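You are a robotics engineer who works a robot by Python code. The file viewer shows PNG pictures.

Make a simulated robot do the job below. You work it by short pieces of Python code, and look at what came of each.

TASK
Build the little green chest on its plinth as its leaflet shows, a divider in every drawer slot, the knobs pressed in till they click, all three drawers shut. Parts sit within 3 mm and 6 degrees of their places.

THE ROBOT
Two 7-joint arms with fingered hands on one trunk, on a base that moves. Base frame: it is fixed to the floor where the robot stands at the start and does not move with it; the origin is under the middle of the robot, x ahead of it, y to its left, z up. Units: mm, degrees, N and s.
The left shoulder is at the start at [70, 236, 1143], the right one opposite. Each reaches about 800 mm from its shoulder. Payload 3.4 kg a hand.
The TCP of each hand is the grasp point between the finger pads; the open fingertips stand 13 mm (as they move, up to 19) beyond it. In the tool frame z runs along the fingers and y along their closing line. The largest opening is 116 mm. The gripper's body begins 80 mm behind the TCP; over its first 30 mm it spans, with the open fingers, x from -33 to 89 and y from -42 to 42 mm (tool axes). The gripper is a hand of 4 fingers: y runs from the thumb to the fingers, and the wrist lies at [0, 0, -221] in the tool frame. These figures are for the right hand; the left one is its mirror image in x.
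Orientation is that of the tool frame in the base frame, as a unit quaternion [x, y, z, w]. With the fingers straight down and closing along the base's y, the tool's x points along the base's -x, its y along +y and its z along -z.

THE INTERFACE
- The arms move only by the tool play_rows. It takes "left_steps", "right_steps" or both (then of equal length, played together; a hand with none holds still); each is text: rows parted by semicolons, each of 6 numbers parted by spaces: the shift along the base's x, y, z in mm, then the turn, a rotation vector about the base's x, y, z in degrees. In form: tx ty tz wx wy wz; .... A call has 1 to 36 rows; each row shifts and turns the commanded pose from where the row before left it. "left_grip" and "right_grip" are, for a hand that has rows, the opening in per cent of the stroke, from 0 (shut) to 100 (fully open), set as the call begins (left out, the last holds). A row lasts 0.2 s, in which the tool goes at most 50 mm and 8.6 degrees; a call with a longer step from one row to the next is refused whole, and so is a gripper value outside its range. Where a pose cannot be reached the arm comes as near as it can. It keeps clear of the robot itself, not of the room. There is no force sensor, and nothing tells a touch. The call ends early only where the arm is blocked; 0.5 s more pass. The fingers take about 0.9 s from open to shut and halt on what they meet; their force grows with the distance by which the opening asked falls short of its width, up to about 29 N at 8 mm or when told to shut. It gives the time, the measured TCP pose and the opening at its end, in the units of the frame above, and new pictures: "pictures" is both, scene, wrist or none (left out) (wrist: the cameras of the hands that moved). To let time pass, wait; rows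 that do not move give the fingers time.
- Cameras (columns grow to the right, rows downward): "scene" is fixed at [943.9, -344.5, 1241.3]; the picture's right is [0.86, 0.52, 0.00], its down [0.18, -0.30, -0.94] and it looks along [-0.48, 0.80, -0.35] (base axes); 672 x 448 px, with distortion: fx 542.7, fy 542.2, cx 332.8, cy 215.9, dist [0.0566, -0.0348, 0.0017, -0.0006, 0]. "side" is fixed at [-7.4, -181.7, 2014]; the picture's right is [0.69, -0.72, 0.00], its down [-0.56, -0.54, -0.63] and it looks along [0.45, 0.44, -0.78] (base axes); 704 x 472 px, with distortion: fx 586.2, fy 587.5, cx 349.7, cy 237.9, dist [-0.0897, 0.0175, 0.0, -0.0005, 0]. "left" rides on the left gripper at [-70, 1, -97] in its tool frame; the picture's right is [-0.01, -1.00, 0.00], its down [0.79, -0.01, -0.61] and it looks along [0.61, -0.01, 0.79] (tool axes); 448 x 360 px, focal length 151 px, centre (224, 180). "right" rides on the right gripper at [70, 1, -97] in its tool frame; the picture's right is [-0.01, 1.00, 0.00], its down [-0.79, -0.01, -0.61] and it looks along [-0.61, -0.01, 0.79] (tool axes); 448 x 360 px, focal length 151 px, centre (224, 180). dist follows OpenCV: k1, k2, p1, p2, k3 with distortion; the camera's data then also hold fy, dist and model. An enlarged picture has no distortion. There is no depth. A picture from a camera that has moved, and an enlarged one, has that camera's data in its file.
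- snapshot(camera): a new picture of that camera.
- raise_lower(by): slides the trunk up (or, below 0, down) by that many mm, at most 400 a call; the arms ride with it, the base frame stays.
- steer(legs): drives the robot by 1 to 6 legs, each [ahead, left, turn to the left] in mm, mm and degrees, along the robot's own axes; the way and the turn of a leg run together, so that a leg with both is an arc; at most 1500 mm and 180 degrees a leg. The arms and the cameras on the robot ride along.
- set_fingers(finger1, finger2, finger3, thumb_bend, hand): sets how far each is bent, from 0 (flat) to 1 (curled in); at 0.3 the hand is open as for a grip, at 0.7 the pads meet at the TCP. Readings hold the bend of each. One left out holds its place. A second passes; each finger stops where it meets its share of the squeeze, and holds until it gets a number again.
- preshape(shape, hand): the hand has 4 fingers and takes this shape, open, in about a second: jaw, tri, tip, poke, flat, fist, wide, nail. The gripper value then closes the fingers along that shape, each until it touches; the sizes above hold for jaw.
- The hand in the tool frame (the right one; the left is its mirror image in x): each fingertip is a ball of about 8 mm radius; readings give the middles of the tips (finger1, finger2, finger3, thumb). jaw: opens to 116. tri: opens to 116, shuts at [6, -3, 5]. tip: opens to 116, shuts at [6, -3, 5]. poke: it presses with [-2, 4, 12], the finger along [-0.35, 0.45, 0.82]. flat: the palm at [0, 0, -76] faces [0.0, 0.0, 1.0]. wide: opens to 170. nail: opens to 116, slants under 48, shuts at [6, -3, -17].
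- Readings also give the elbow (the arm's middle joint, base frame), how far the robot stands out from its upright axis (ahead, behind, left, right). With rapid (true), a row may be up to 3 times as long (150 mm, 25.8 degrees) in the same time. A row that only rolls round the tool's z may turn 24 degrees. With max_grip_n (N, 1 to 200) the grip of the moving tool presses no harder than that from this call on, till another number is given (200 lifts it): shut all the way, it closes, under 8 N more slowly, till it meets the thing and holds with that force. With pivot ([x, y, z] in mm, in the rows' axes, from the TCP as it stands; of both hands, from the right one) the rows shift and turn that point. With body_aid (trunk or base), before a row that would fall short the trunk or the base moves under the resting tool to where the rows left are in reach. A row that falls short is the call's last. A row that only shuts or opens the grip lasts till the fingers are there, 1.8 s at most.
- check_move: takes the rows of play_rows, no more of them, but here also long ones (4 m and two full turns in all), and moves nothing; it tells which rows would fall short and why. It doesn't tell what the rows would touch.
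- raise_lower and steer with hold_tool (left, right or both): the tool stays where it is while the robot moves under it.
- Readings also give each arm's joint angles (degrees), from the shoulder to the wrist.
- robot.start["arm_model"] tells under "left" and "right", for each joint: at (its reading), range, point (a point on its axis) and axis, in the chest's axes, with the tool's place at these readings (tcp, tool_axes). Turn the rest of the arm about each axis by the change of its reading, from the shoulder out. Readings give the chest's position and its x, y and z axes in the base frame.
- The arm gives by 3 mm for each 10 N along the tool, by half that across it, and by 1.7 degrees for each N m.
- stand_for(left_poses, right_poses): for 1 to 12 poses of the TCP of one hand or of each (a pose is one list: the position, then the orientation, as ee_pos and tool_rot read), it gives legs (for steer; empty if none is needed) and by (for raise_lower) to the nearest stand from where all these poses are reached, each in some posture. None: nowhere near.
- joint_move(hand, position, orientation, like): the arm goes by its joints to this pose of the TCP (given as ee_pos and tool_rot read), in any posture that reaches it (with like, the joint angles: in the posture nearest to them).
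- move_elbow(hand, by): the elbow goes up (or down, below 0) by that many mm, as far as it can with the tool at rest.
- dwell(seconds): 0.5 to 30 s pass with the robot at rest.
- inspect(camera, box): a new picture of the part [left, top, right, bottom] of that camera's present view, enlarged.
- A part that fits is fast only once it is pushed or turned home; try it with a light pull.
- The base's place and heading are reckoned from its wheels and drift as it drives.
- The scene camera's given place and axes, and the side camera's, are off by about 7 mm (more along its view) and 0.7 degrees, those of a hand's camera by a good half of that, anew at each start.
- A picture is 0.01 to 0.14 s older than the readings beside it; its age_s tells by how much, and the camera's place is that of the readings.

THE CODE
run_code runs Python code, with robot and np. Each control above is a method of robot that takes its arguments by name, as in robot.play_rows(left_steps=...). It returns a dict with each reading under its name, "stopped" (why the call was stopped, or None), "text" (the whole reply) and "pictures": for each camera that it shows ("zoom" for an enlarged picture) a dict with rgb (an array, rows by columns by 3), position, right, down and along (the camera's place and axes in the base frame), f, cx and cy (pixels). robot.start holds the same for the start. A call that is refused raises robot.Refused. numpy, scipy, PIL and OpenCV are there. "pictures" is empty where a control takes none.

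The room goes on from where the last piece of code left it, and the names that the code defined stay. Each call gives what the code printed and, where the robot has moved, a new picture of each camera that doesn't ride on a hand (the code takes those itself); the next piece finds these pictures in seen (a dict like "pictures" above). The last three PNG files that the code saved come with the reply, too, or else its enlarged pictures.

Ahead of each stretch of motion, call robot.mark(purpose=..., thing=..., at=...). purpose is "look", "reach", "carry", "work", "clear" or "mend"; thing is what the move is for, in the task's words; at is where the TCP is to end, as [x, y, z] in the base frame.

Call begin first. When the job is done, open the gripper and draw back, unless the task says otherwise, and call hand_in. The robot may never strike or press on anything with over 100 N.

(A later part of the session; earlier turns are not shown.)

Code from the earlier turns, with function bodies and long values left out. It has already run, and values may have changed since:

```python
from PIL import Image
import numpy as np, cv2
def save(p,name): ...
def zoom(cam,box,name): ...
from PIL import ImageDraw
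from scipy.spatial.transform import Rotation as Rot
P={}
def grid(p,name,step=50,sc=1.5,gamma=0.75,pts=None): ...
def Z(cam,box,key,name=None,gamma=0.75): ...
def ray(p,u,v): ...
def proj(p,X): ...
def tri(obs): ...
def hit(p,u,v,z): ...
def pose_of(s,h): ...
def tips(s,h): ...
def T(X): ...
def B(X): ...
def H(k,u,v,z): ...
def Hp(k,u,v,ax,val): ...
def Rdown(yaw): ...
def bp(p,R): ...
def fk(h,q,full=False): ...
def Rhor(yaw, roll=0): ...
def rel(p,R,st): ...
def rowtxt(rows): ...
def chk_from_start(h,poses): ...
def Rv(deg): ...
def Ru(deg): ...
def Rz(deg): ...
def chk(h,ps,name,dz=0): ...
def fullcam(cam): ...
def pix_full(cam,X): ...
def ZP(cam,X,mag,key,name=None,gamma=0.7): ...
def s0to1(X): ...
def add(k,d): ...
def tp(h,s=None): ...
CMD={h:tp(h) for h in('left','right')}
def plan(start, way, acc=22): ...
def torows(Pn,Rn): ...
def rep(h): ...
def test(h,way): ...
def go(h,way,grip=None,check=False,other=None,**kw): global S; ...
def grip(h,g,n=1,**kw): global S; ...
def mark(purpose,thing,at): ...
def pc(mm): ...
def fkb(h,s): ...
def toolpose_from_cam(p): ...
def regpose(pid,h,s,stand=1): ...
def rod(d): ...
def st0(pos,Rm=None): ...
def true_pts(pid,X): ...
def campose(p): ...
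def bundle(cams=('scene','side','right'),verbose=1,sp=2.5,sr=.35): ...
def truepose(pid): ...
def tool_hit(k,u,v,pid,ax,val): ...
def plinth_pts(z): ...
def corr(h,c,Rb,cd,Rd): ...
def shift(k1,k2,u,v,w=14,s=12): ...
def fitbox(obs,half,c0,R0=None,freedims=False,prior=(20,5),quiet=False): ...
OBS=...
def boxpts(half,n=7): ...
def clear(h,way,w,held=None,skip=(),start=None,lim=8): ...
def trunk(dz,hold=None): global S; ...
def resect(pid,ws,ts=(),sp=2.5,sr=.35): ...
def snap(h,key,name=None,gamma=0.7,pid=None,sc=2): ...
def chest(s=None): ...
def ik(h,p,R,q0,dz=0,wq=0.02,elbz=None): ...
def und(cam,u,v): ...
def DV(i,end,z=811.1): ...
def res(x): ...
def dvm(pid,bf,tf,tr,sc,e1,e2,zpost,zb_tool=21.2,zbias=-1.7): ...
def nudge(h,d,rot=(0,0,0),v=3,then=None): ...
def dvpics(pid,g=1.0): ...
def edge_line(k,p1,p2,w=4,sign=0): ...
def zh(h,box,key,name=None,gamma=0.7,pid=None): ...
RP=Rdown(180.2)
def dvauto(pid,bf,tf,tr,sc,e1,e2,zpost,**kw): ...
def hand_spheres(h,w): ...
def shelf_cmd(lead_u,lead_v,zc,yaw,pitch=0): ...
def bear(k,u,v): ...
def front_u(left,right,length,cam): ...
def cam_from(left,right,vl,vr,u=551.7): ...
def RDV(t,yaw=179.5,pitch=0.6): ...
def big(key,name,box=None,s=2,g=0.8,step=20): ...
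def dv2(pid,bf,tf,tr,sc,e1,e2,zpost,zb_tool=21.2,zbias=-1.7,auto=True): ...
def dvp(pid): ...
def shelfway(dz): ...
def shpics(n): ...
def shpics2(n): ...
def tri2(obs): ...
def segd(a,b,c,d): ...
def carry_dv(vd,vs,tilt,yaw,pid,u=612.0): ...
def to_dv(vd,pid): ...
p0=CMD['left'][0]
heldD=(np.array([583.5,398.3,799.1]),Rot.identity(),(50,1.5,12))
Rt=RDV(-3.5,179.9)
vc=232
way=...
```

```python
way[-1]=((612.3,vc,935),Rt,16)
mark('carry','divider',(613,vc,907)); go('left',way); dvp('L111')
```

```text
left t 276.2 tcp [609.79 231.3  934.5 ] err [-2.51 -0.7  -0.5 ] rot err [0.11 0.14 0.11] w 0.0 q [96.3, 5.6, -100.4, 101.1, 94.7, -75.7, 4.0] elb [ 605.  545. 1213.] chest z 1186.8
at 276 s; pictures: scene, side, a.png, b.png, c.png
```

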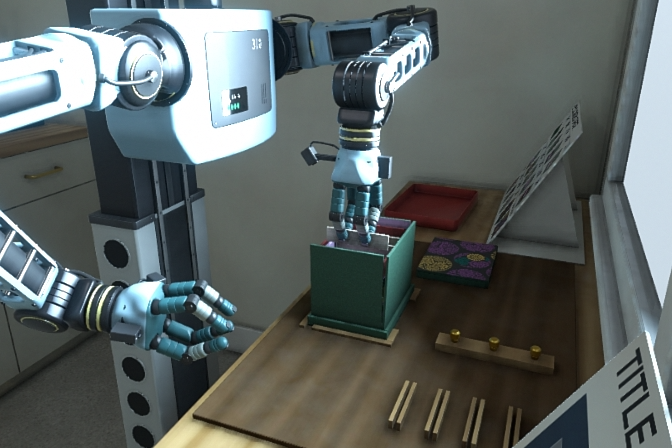

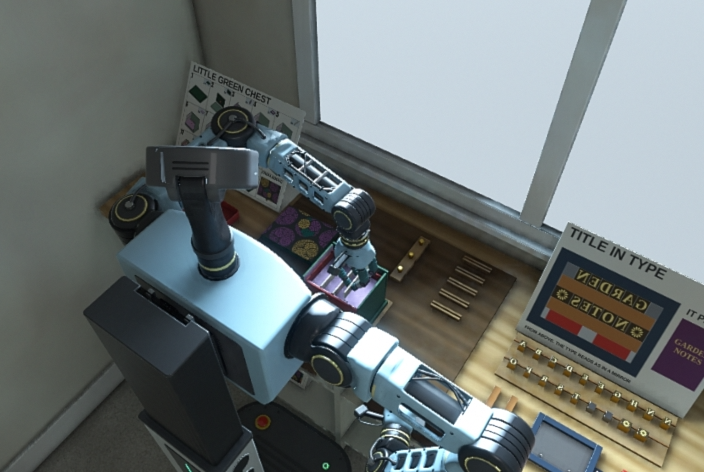

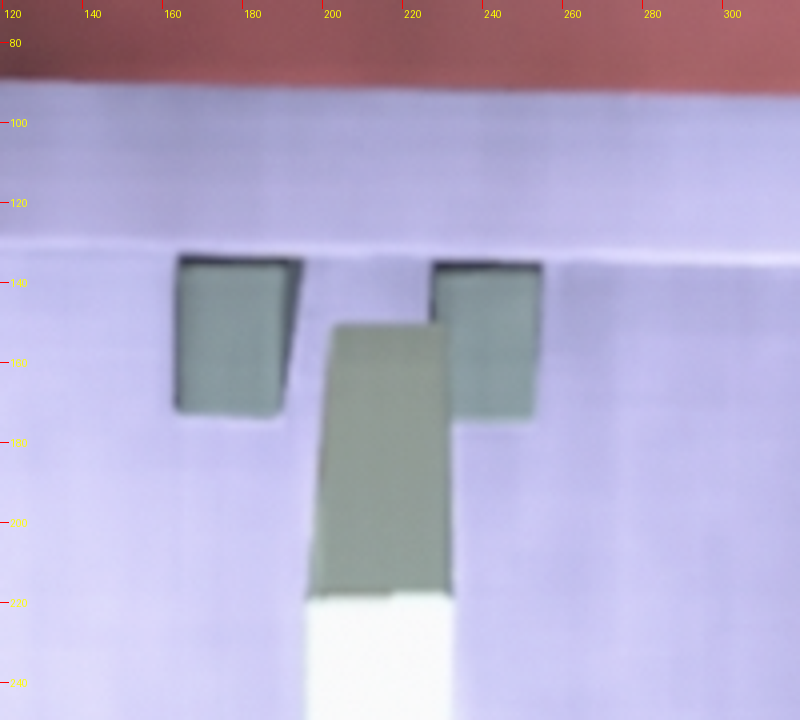

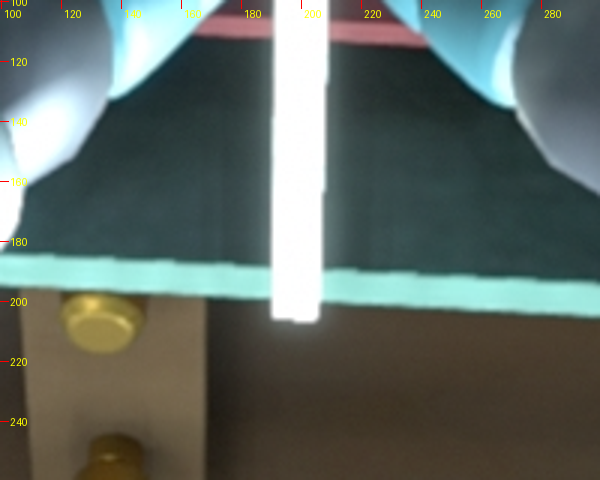

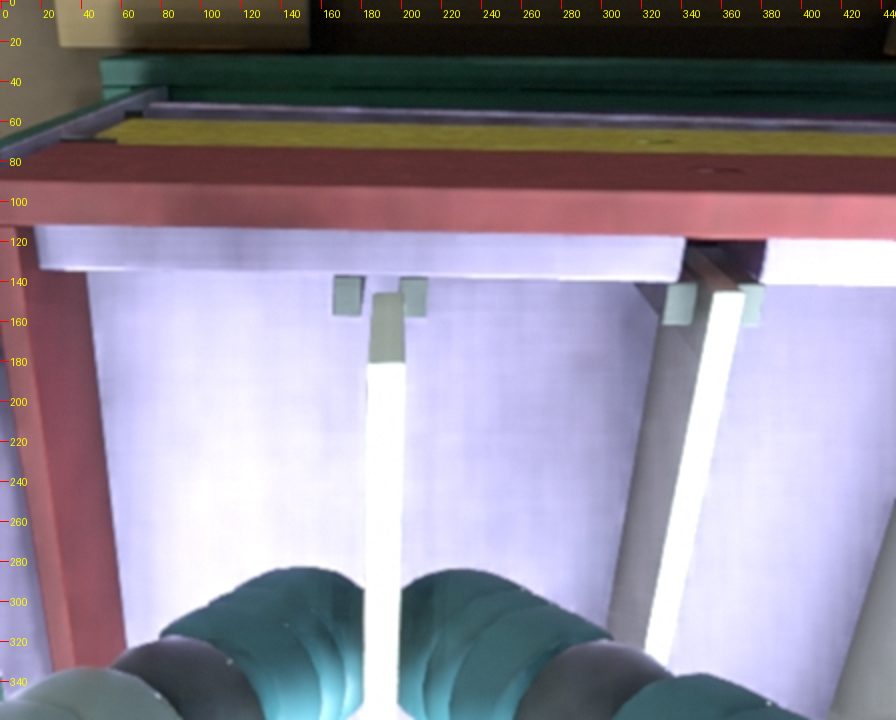

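```python
BF,BR,SC=dv2('L111',(217.3,150.2),(214.3,218.3),(198,205.7),(208.7,135),(20,111.3),(440,118.7),903.3)
```

```text
BF [561.5 232.  912.1] BR [663.6 233.8 910.7] SC [561.7 231.  903.3] len 102.1 tilt -0.4 drawer yaw -0.19 edge u 556.4
over posts 8.8/7.4 gap u -0.22 lat front 1.05 rear 3.19 yaw 1.23 (with yaw .25: 0.78)
at 276 s; pictures: none, as the robot has not moved
```

```python
nudge('left',np.array([0.9,-2.15,-1.0]),(0,0,-1.2),3,then=(0,0,-5))
dvp('L112')
```

```text
left t 277.4 tcp [610.35 227.86 930.3 ] err [-2.85 -1.99  1.3 ] rot err [0.22 0.09 0.05] w 0.0 q [95.6, 4.9, -100.8, 100.1, 94.2, -75.4, 2.6] elb [ 605.  542. 1210.] chest z 1186.8
at 277 s; pictures: scene, side, a.png, b.png, c.png
```

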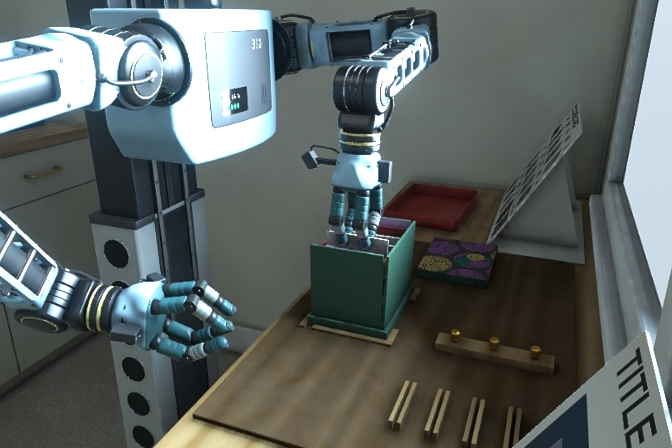

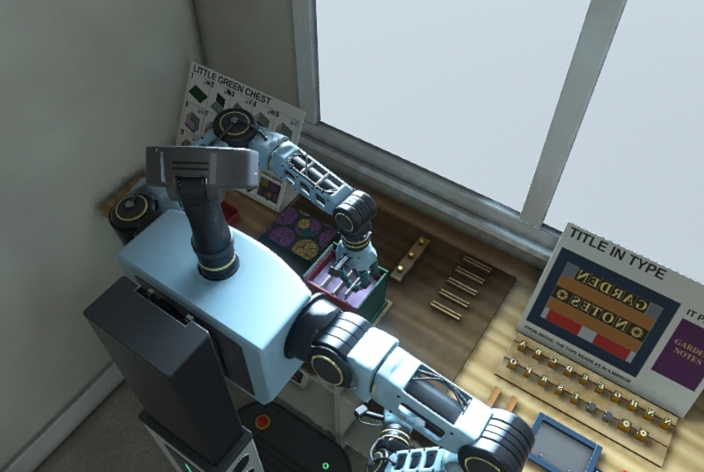

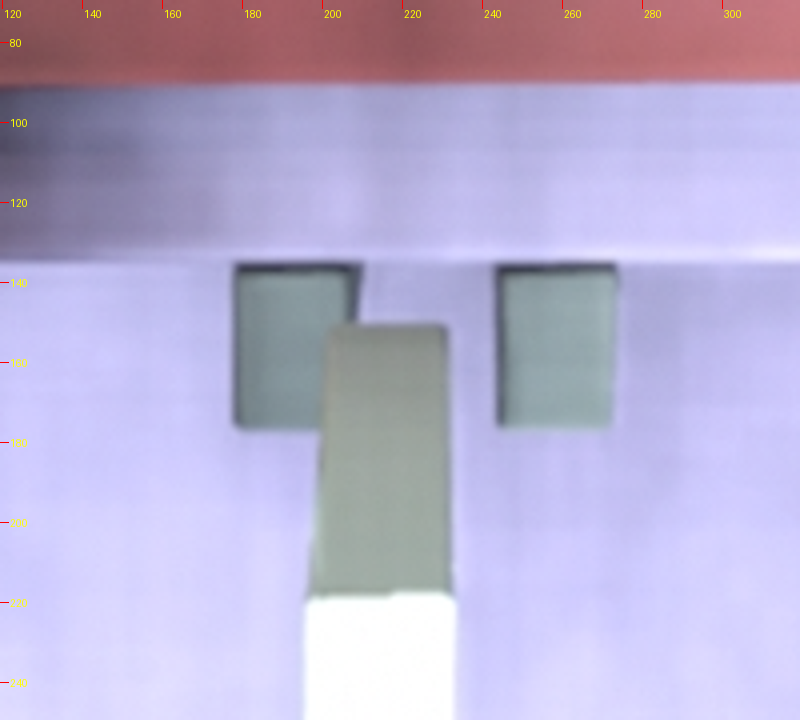

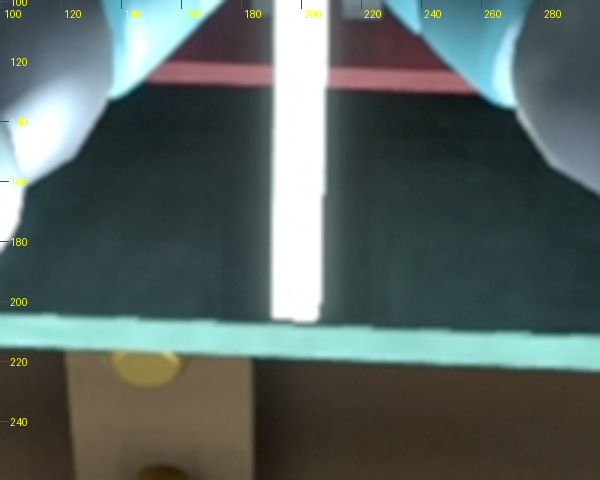

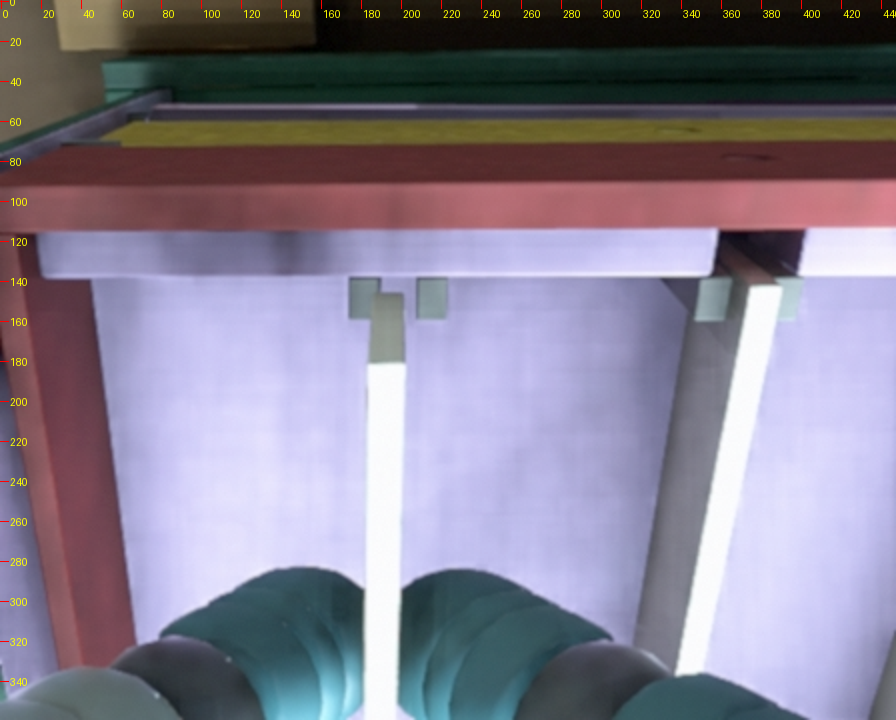

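```python
BF,BR,SC=dv2('L112',(216.5,150.2),(214.3,218.3),(198,205.7),(225.5,136.3),(20,115),(440,112.5),903.3)
```

```text
BF [562.1 229.6 907.9] BR [664.2 229.2 906.6] SC [561.7 230.5 903.3] len 102.1 tilt -0.4 drawer yaw -0.18 edge u 556.2
over posts 4.6/3.3 gap u 0.43 lat front -0.85 rear -0.99 yaw -0.08 (with yaw .25: -0.51)
at 277 s; pictures: none, as the robot has not moved
```

```python
nudge('left',np.array([0.25,0.9,-1.2]),(0,0,0.05),2,then=(0,0,-7.3))
dvp('L113')
```

```text
left t 278.8 tcp [612.25 230.18 921.4 ] err [-1.2  -0.57  0.9 ] rot err [0.22 0.1  0.11] w 0.0 q [94.7, 5.1, -101.7, 100.1, 93.3, -74.7, 2.5] elb [ 605.  543. 1206.] chest z 1186.8
at 279 s; pictures: scene, side, a.png, b.png, c.png
```

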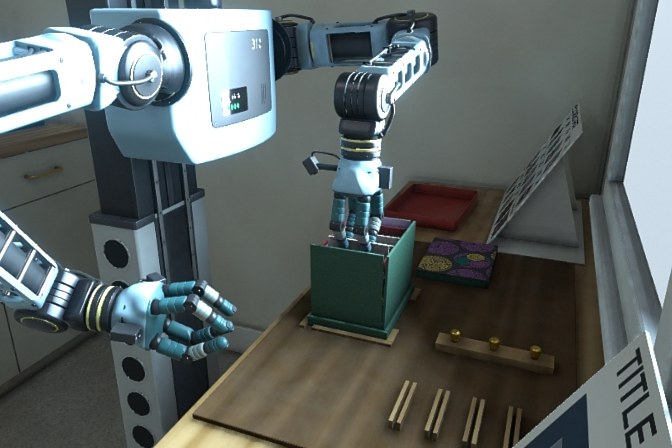

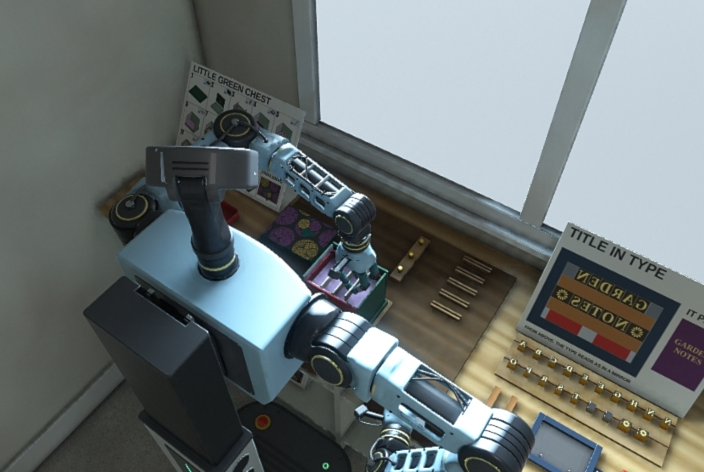

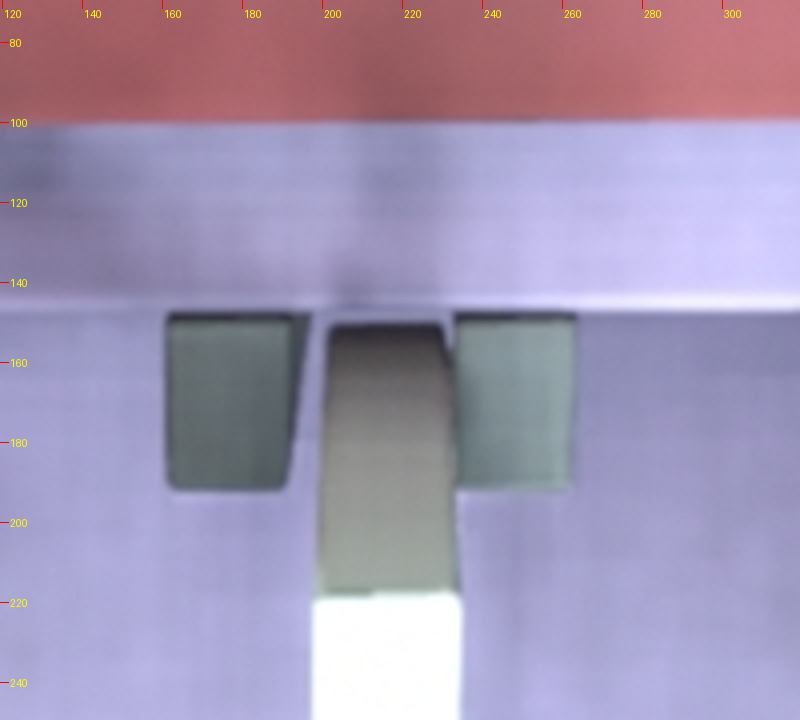

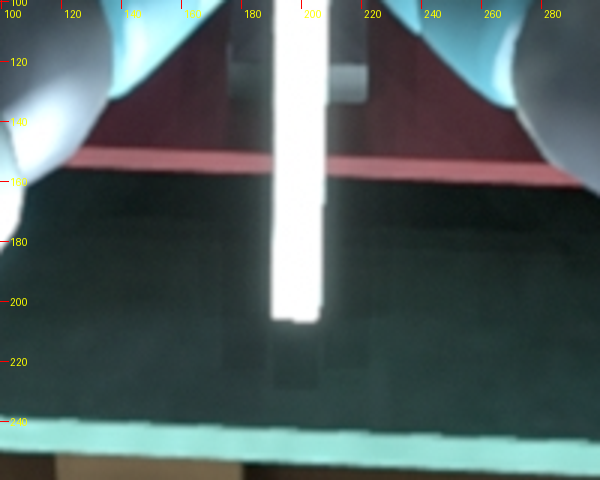

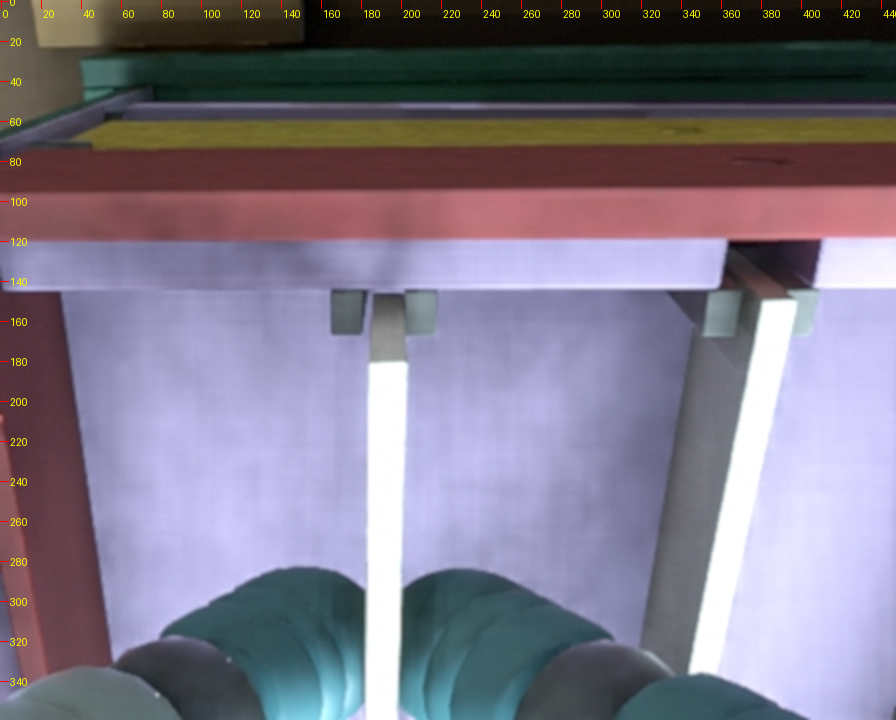

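```python
nudge('left',np.array([-0.1,-0.4,-13.3]),(0,0,0),5)
mark('clear','divider',(612,232,955))
grip('left',3.4,n=1)
dvp('L114')
ZP('scene',B(np.array([640,240,900.])),6,'s114_a',None); big('s114_a','b.png',None,2,0.7,40)
```

```text
left t 279.8 tcp [611.94 228.92 907.3 ] err [-1.41 -1.43  0.1 ] rot err [0.22 0.1  0.11] w 0.0 q [93.4, 4.6, -102.9, 99.4, 91.8, -73.6, 2.6] elb [ 602.  542. 1197.] chest z 1186.8 
left t 280.7 tcp [611.84 228.93 907.4 ] err [-1.51 -1.42  0.2 ] rot err [0.22 0.1  0.23] w 4.7 q [93.4, 4.6, -102.9, 99.5, 91.8, -73.6, 2.6] elb [ 602.  542. 1197.] chest z 1186.8 
tips [[-19.4, 10.4, 4.5], [19.2, 9.4, 4.6], [18.9, -11.1, 5.1], [-18.5, -10.5, 5.0]] bend [0.68, 0.68, 0.68, 0.69]
at 281 s; pictures: scene, side, a.png, c.png, b.png
```

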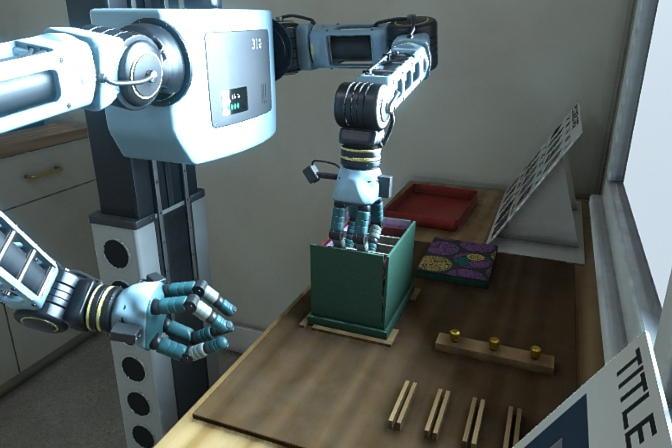

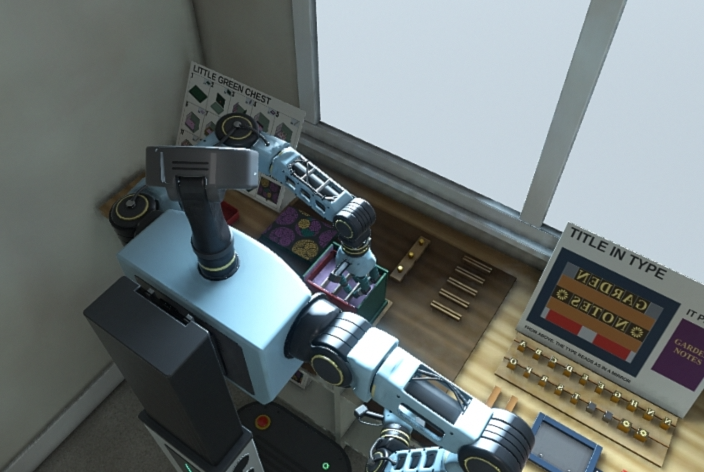

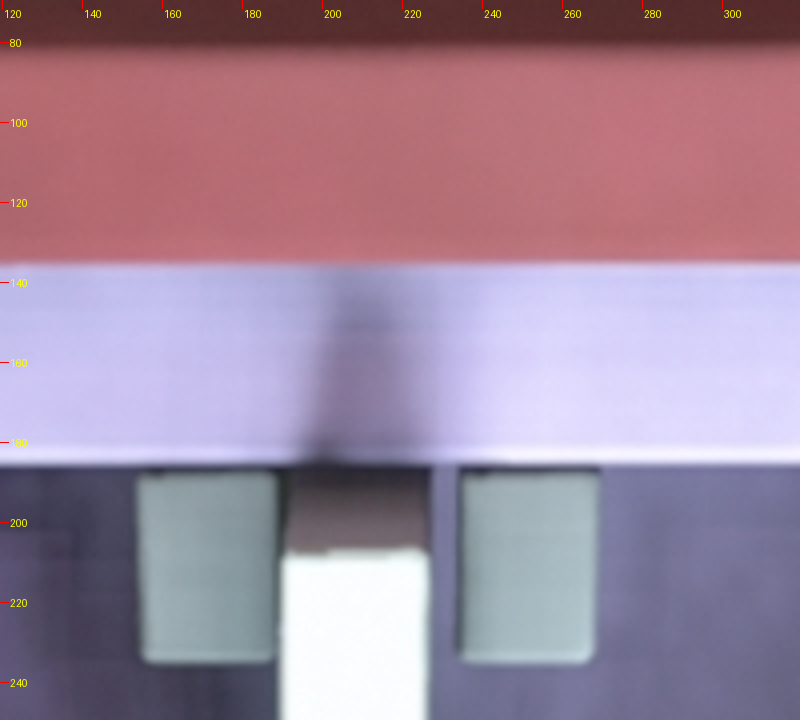

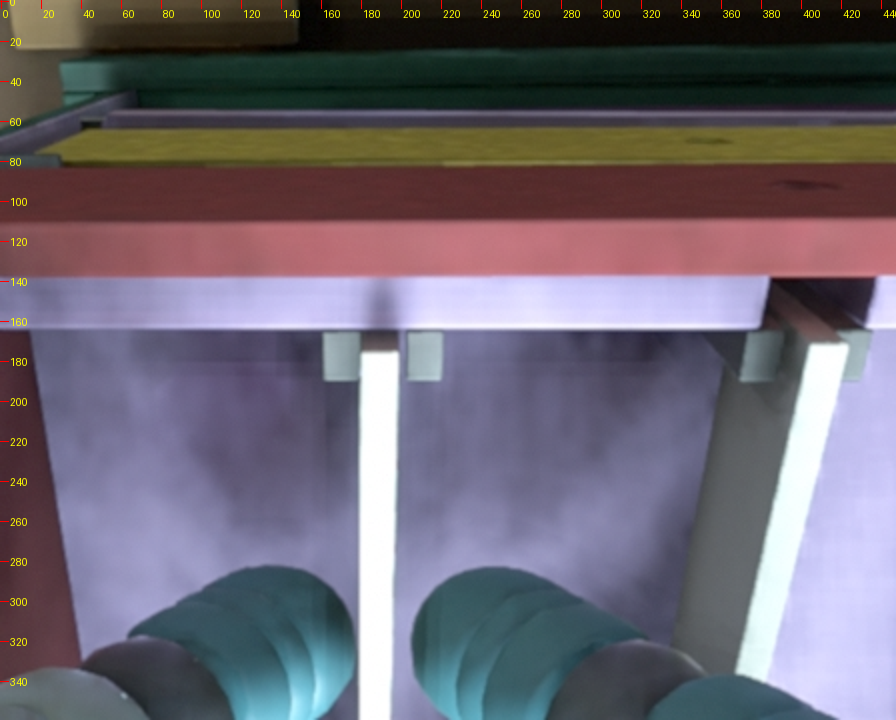

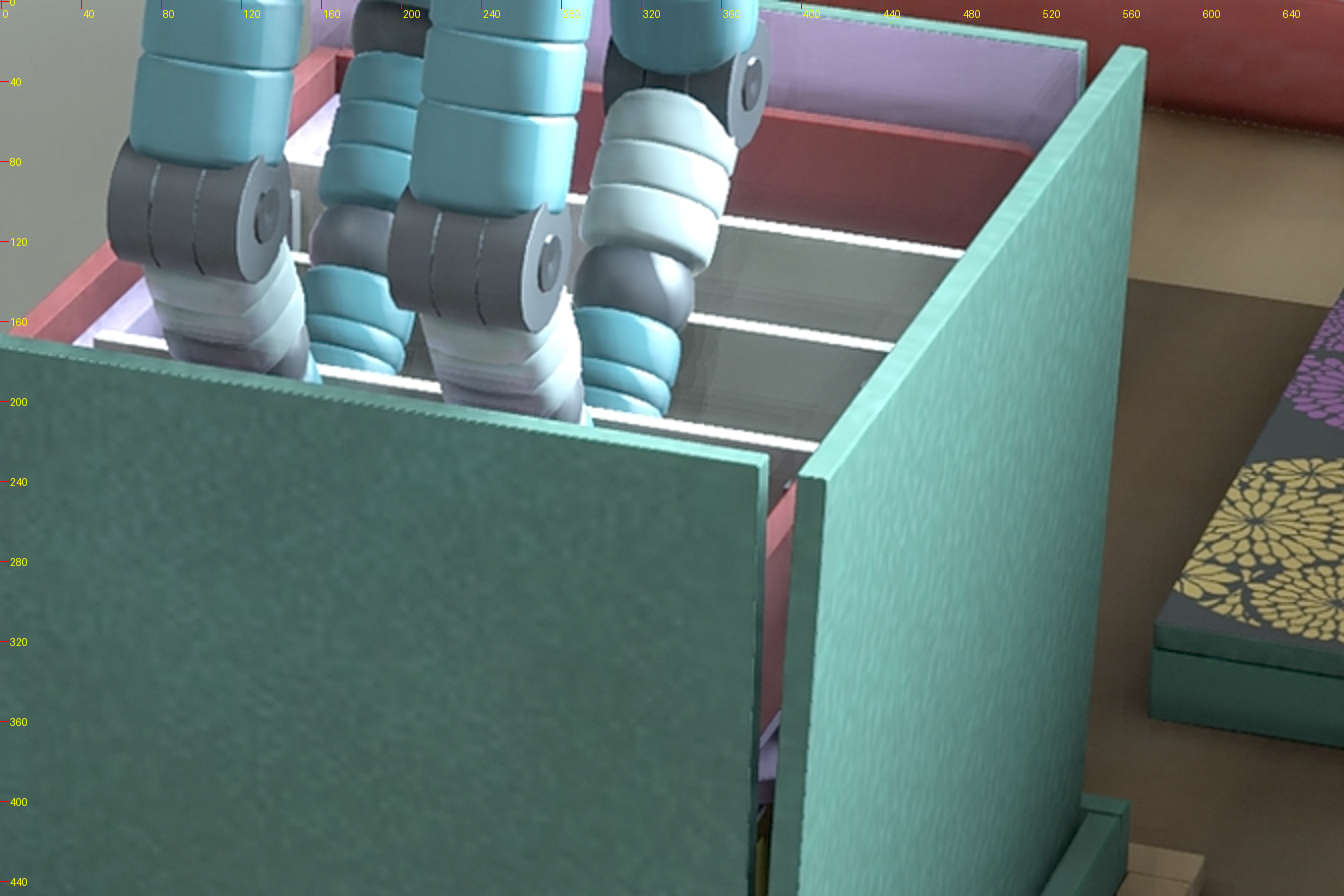

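```python
p,R=CMD['left']; R0=Rdown(180.25)
mark('mend','back',(701,264,921))
way=[(p+[0,0,10],R,10,4),(np.array([p[0]+2,p[1]+2,952]),R,36,14),((714,264.5,953),R0,45,14),((714,264.5,921),R0,22,4),((703.5,264.5,921),R0,4)]
clear('left',way,5.4,skip=('mat','yellowIn'),lim=12)
go('left',way,check=True)
ZP('scene',B(np.array([665,260,910.])),6,'s115_a',None); big('s115_a','b.png',None,2,0.7,40)
```

```text
9 rows; close: ['hand-back -1.2 @100%', 'hand-sideR 5.3 @0%']
left t 282.9 tcp [701.64 263.07 919.9 ] err [-1.86 -1.43 -1.1 ] rot err [ 0.11 -0.12  0.09] w 4.8 q [94.2, 6.1, -102.4, 84.4, 95.3, -78.6, -12.7] elb [ 606.  550. 1200.] chest z 1185.5
at 283 s; pictures: scene, side, b.png
```

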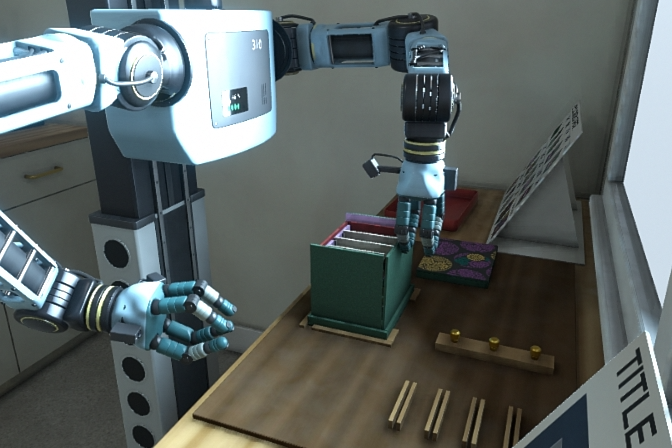

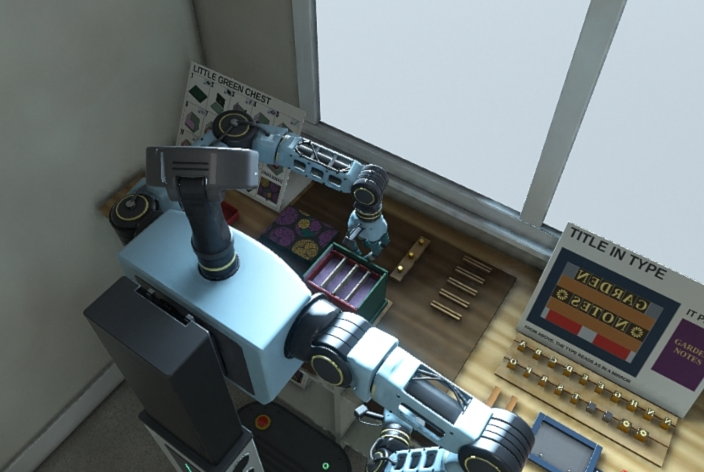

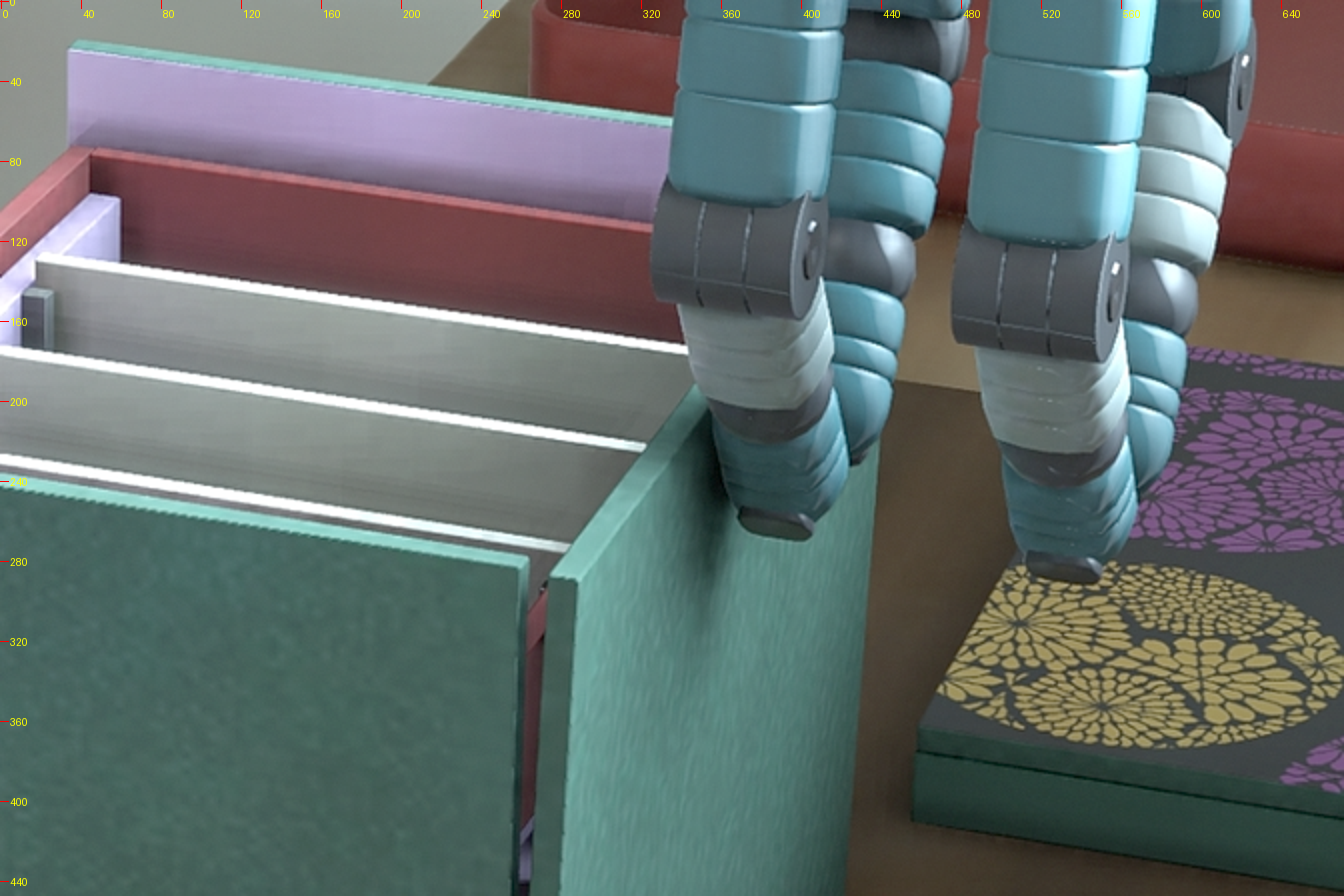

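```python
a=Hp('s115_a',275.5,287,1,186); b=Hp('s115_a',288.5,289.5,1,186); c=Hp('s115_a',259.5,283.5,1,186); print(a,b,c)
d=float(np.clip(b[0]-671.4,0,4)); print(d)
nudge('left',np.array([-d,0,0]),v=2.5)
ZP('scene',B(np.array([665,260,910.])),6,'s116_a',None); big('s116_a','b.png',None,2,0.7,40)
ZP('side',B(np.array([620,270,890.])),6,'sd116','a.png',0.7)
```

```text
[671.42 186.   924.85] [674.66 186.   924.74] [667.42 186.   925.1 ]
3.258267347238302
left t 283.7 tcp [698.17 263.54 921.2 ] err [-2.08 -0.96  0.2 ] rot err [ 0.11 -0.12  0.09] w 4.8 q [94.3, 6.4, -102.3, 85.3, 95.3, -78.6, -12.1] elb [ 601.  550. 1201.] chest z 1185.5
at 284 s; pictures: scene, side, b.png, a.png
```

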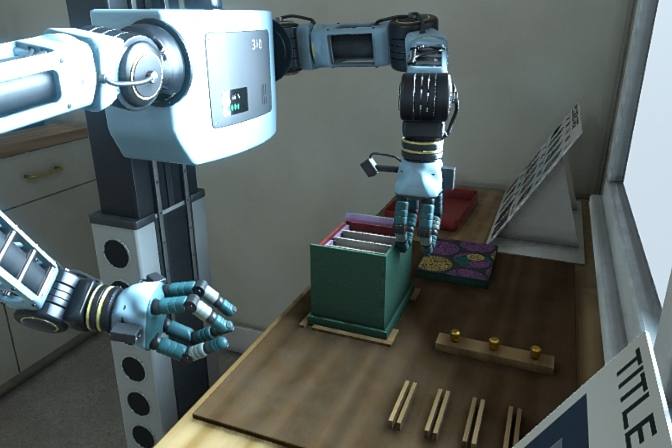

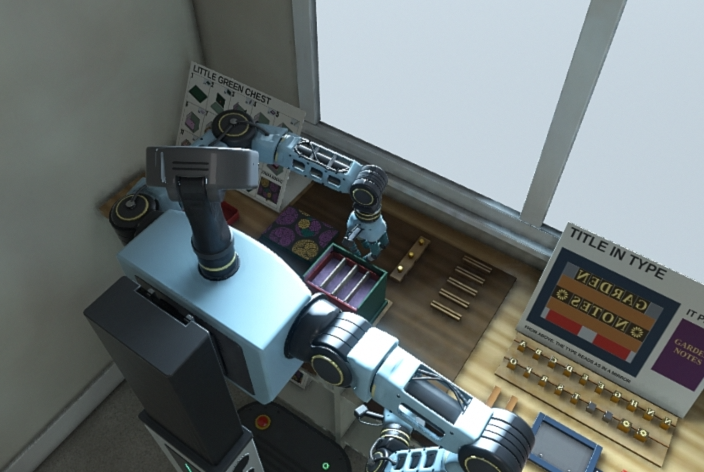

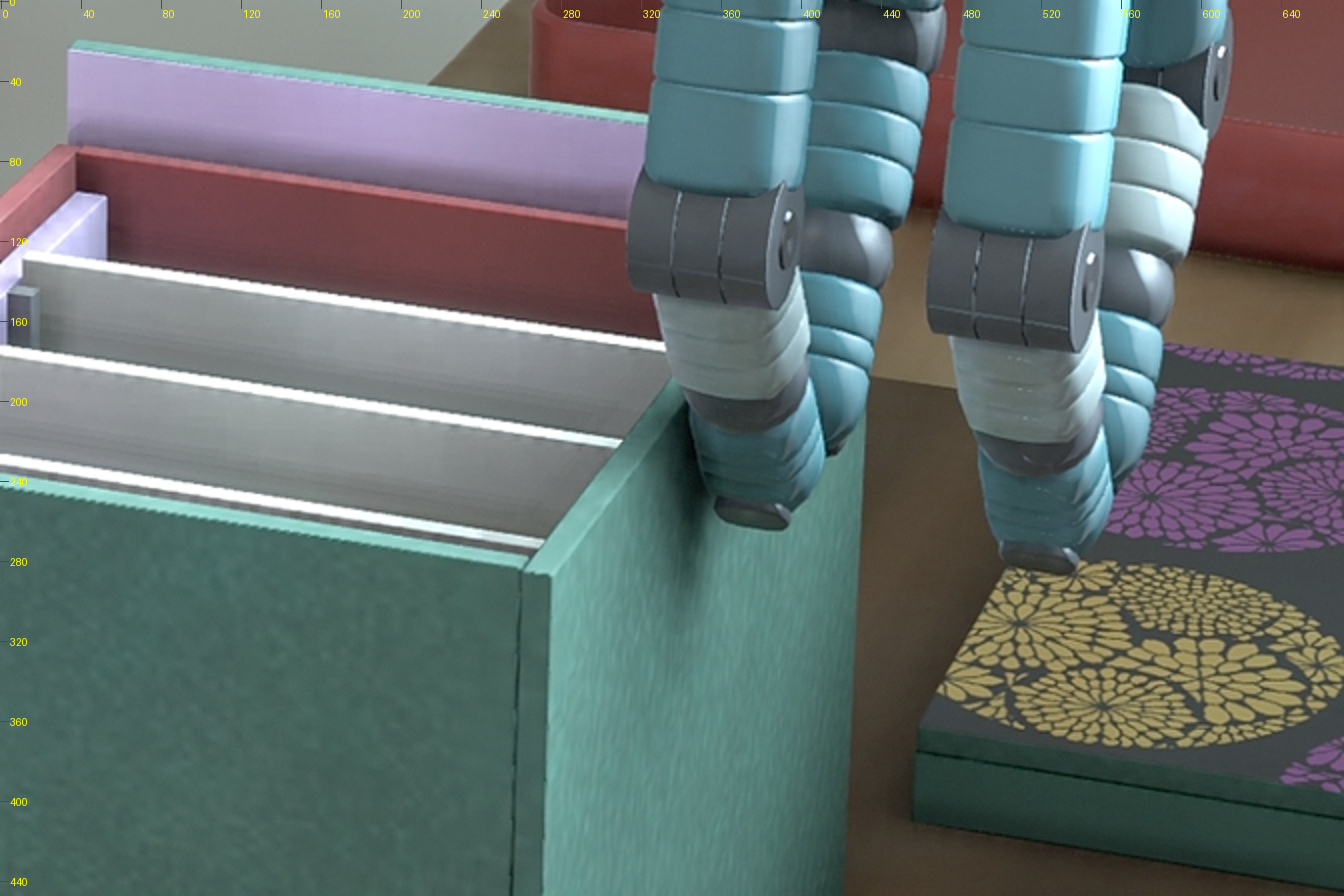

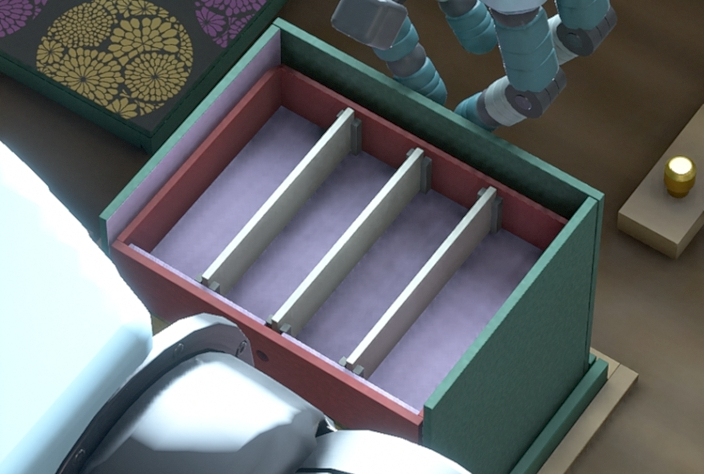

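```python
ZP('side',B(np.array([729,493,800.])),6,'sdLid',None); big('sdLid','a.png',None,2,0.6,40)
ZP('scene',B(np.array([729,493,800.])),6,'scLid',None); big('scLid','b.png',None,2,0.6,40)
Z('side',[180,135,297,213],'sdLf',None); big('sdLf','c.png',None,2,0.6,400)
```

```text
at 284 s; pictures: a.png, b.png, c.png
```

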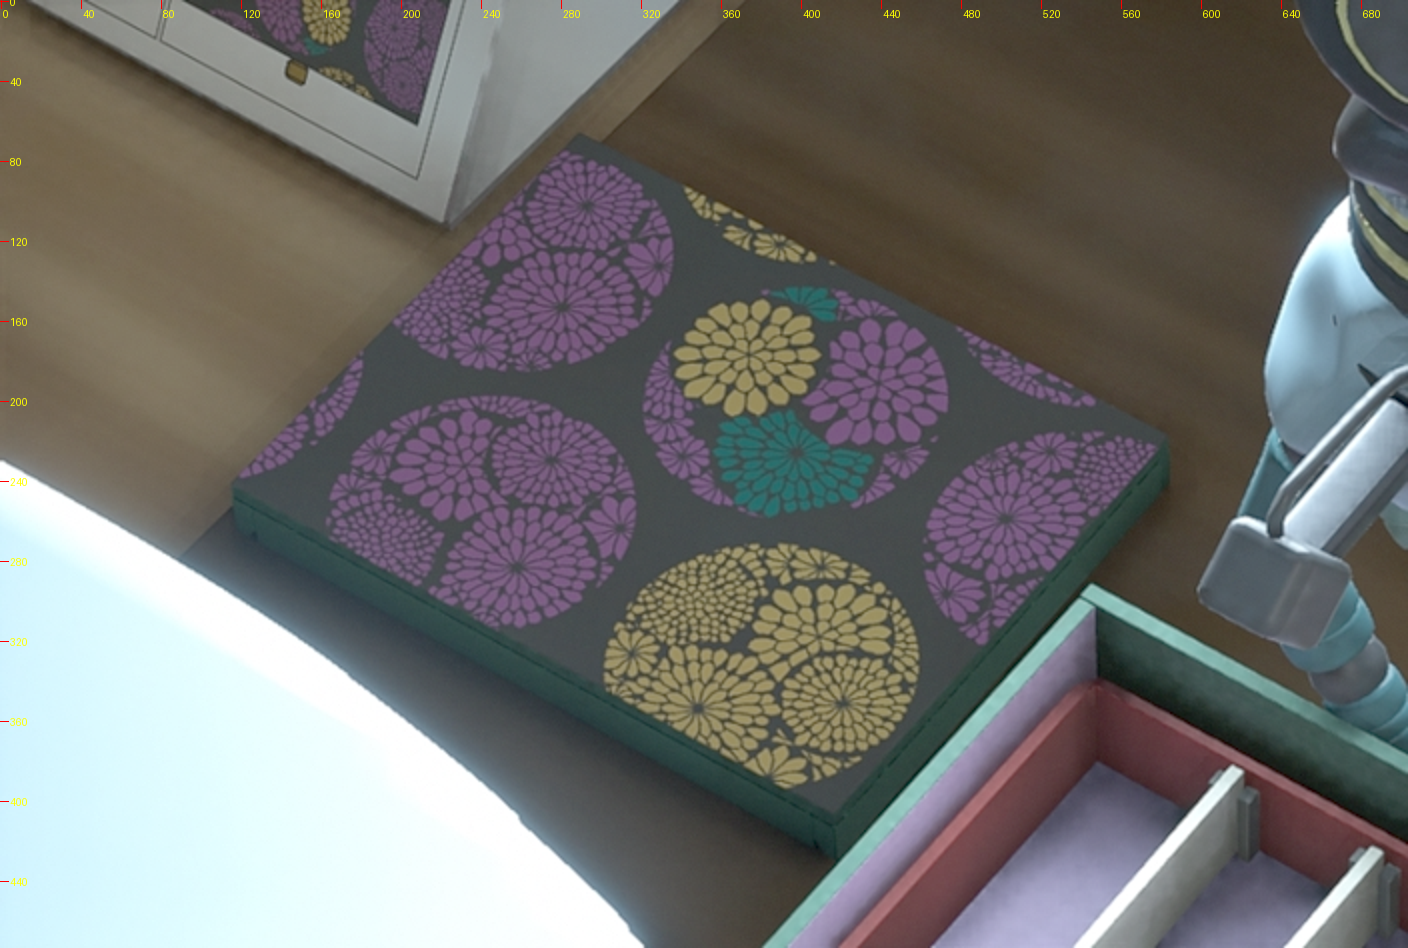

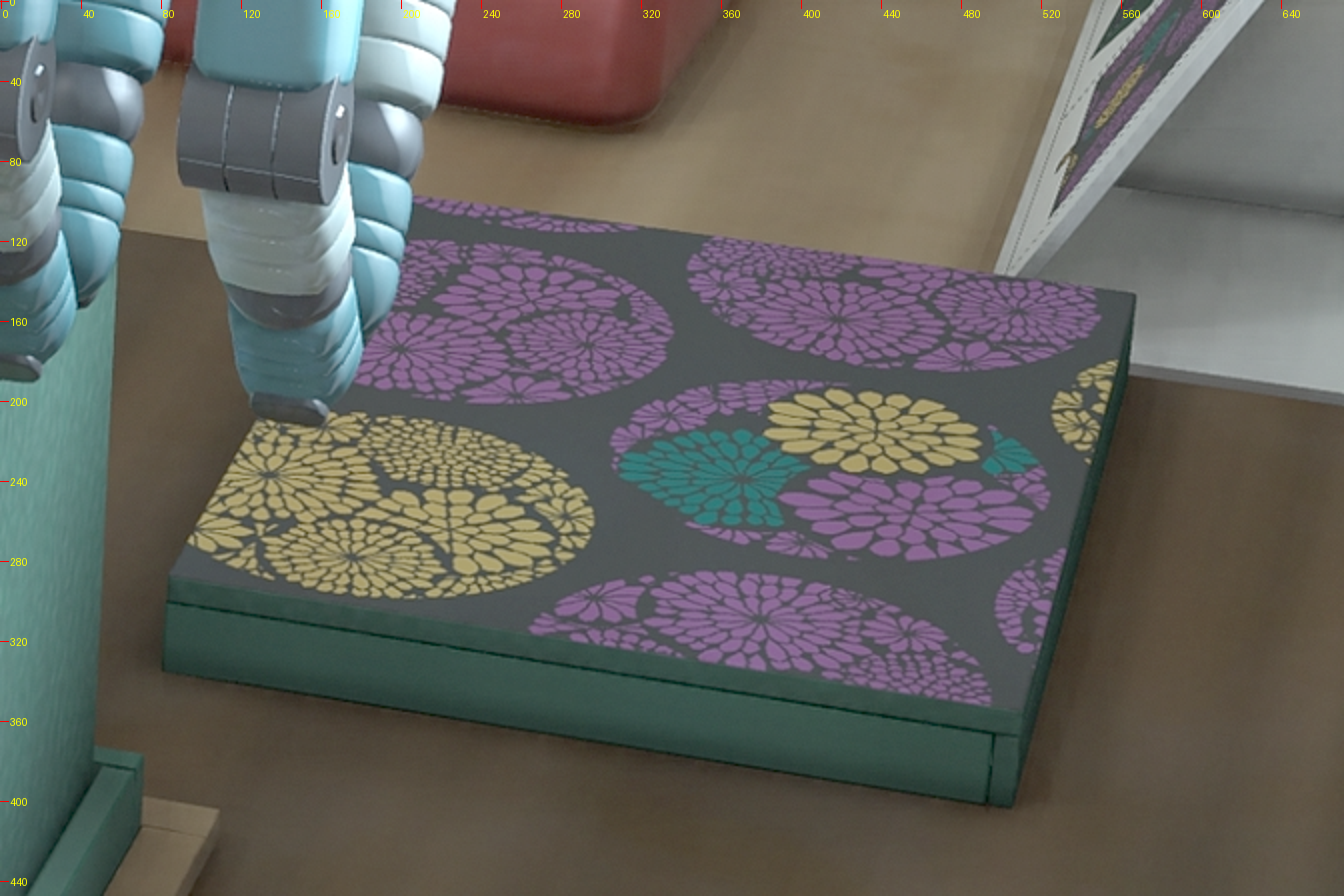

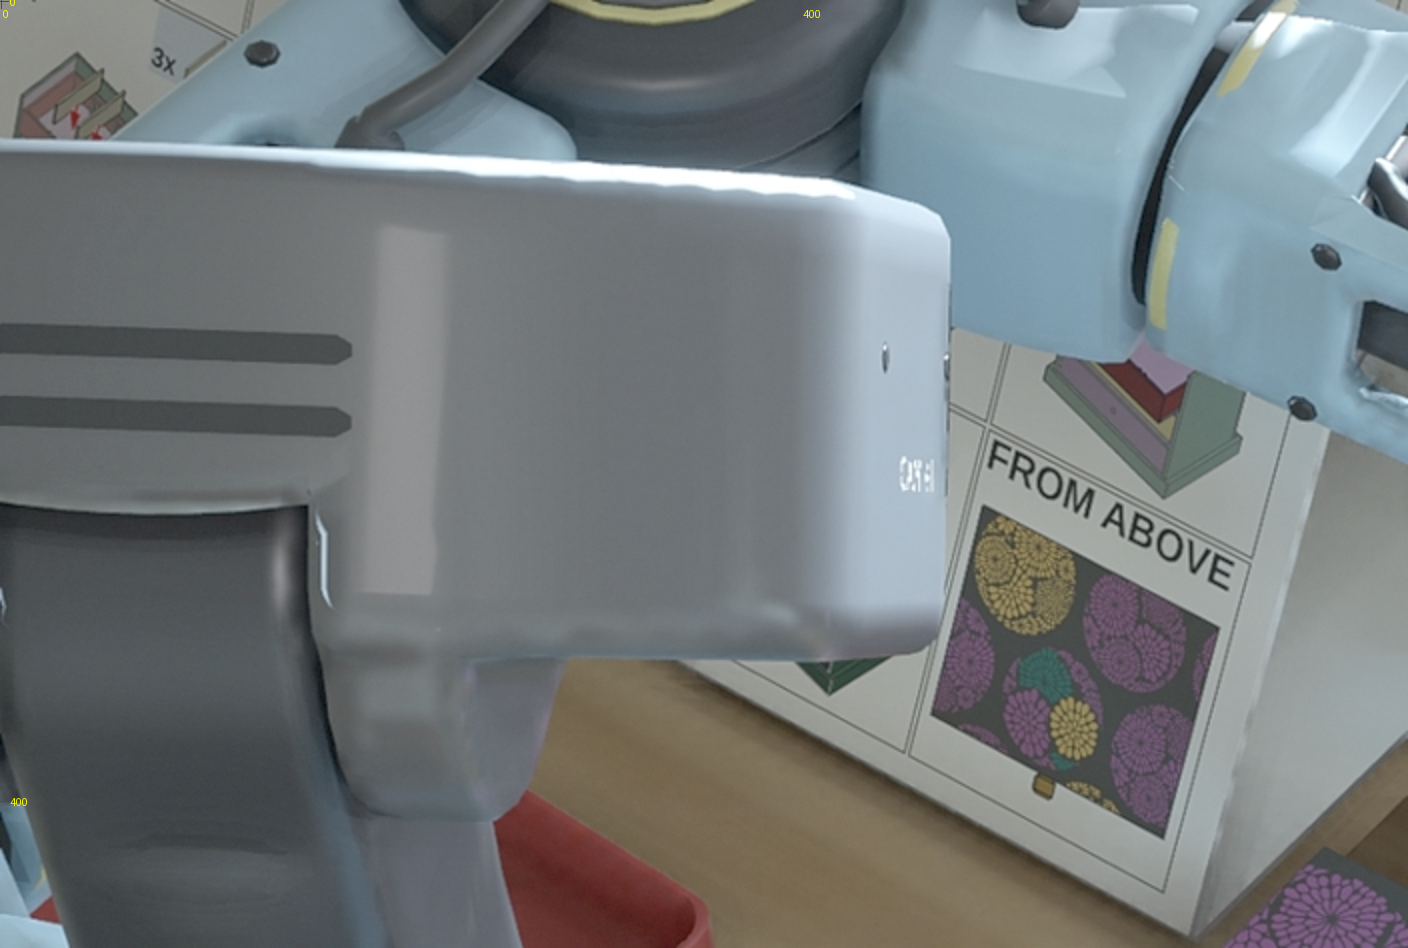

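```python
ks=list(P.keys()); print(len(ks)); 
sel=[k for k in ks[:110] if 'rgb' in P[k]]
W,Hh=168,120; cols=9; im=Image.new('RGB',(cols*W,((len(sel)+cols-1)//cols)*Hh))
for i,k in enumerate(sel):
    t=Image.fromarray((255*(P[k]['rgb']/255.)**.7).astype(np.uint8)).resize((W,Hh)); ImageDraw.Draw(t).text((2,2),k,fill=(255,255,0)); im.paste(t,((i%cols)*W,(i//cols)*Hh))
im.save('a.png')
```

```text
372
at 284 s; pictures: a.png
```

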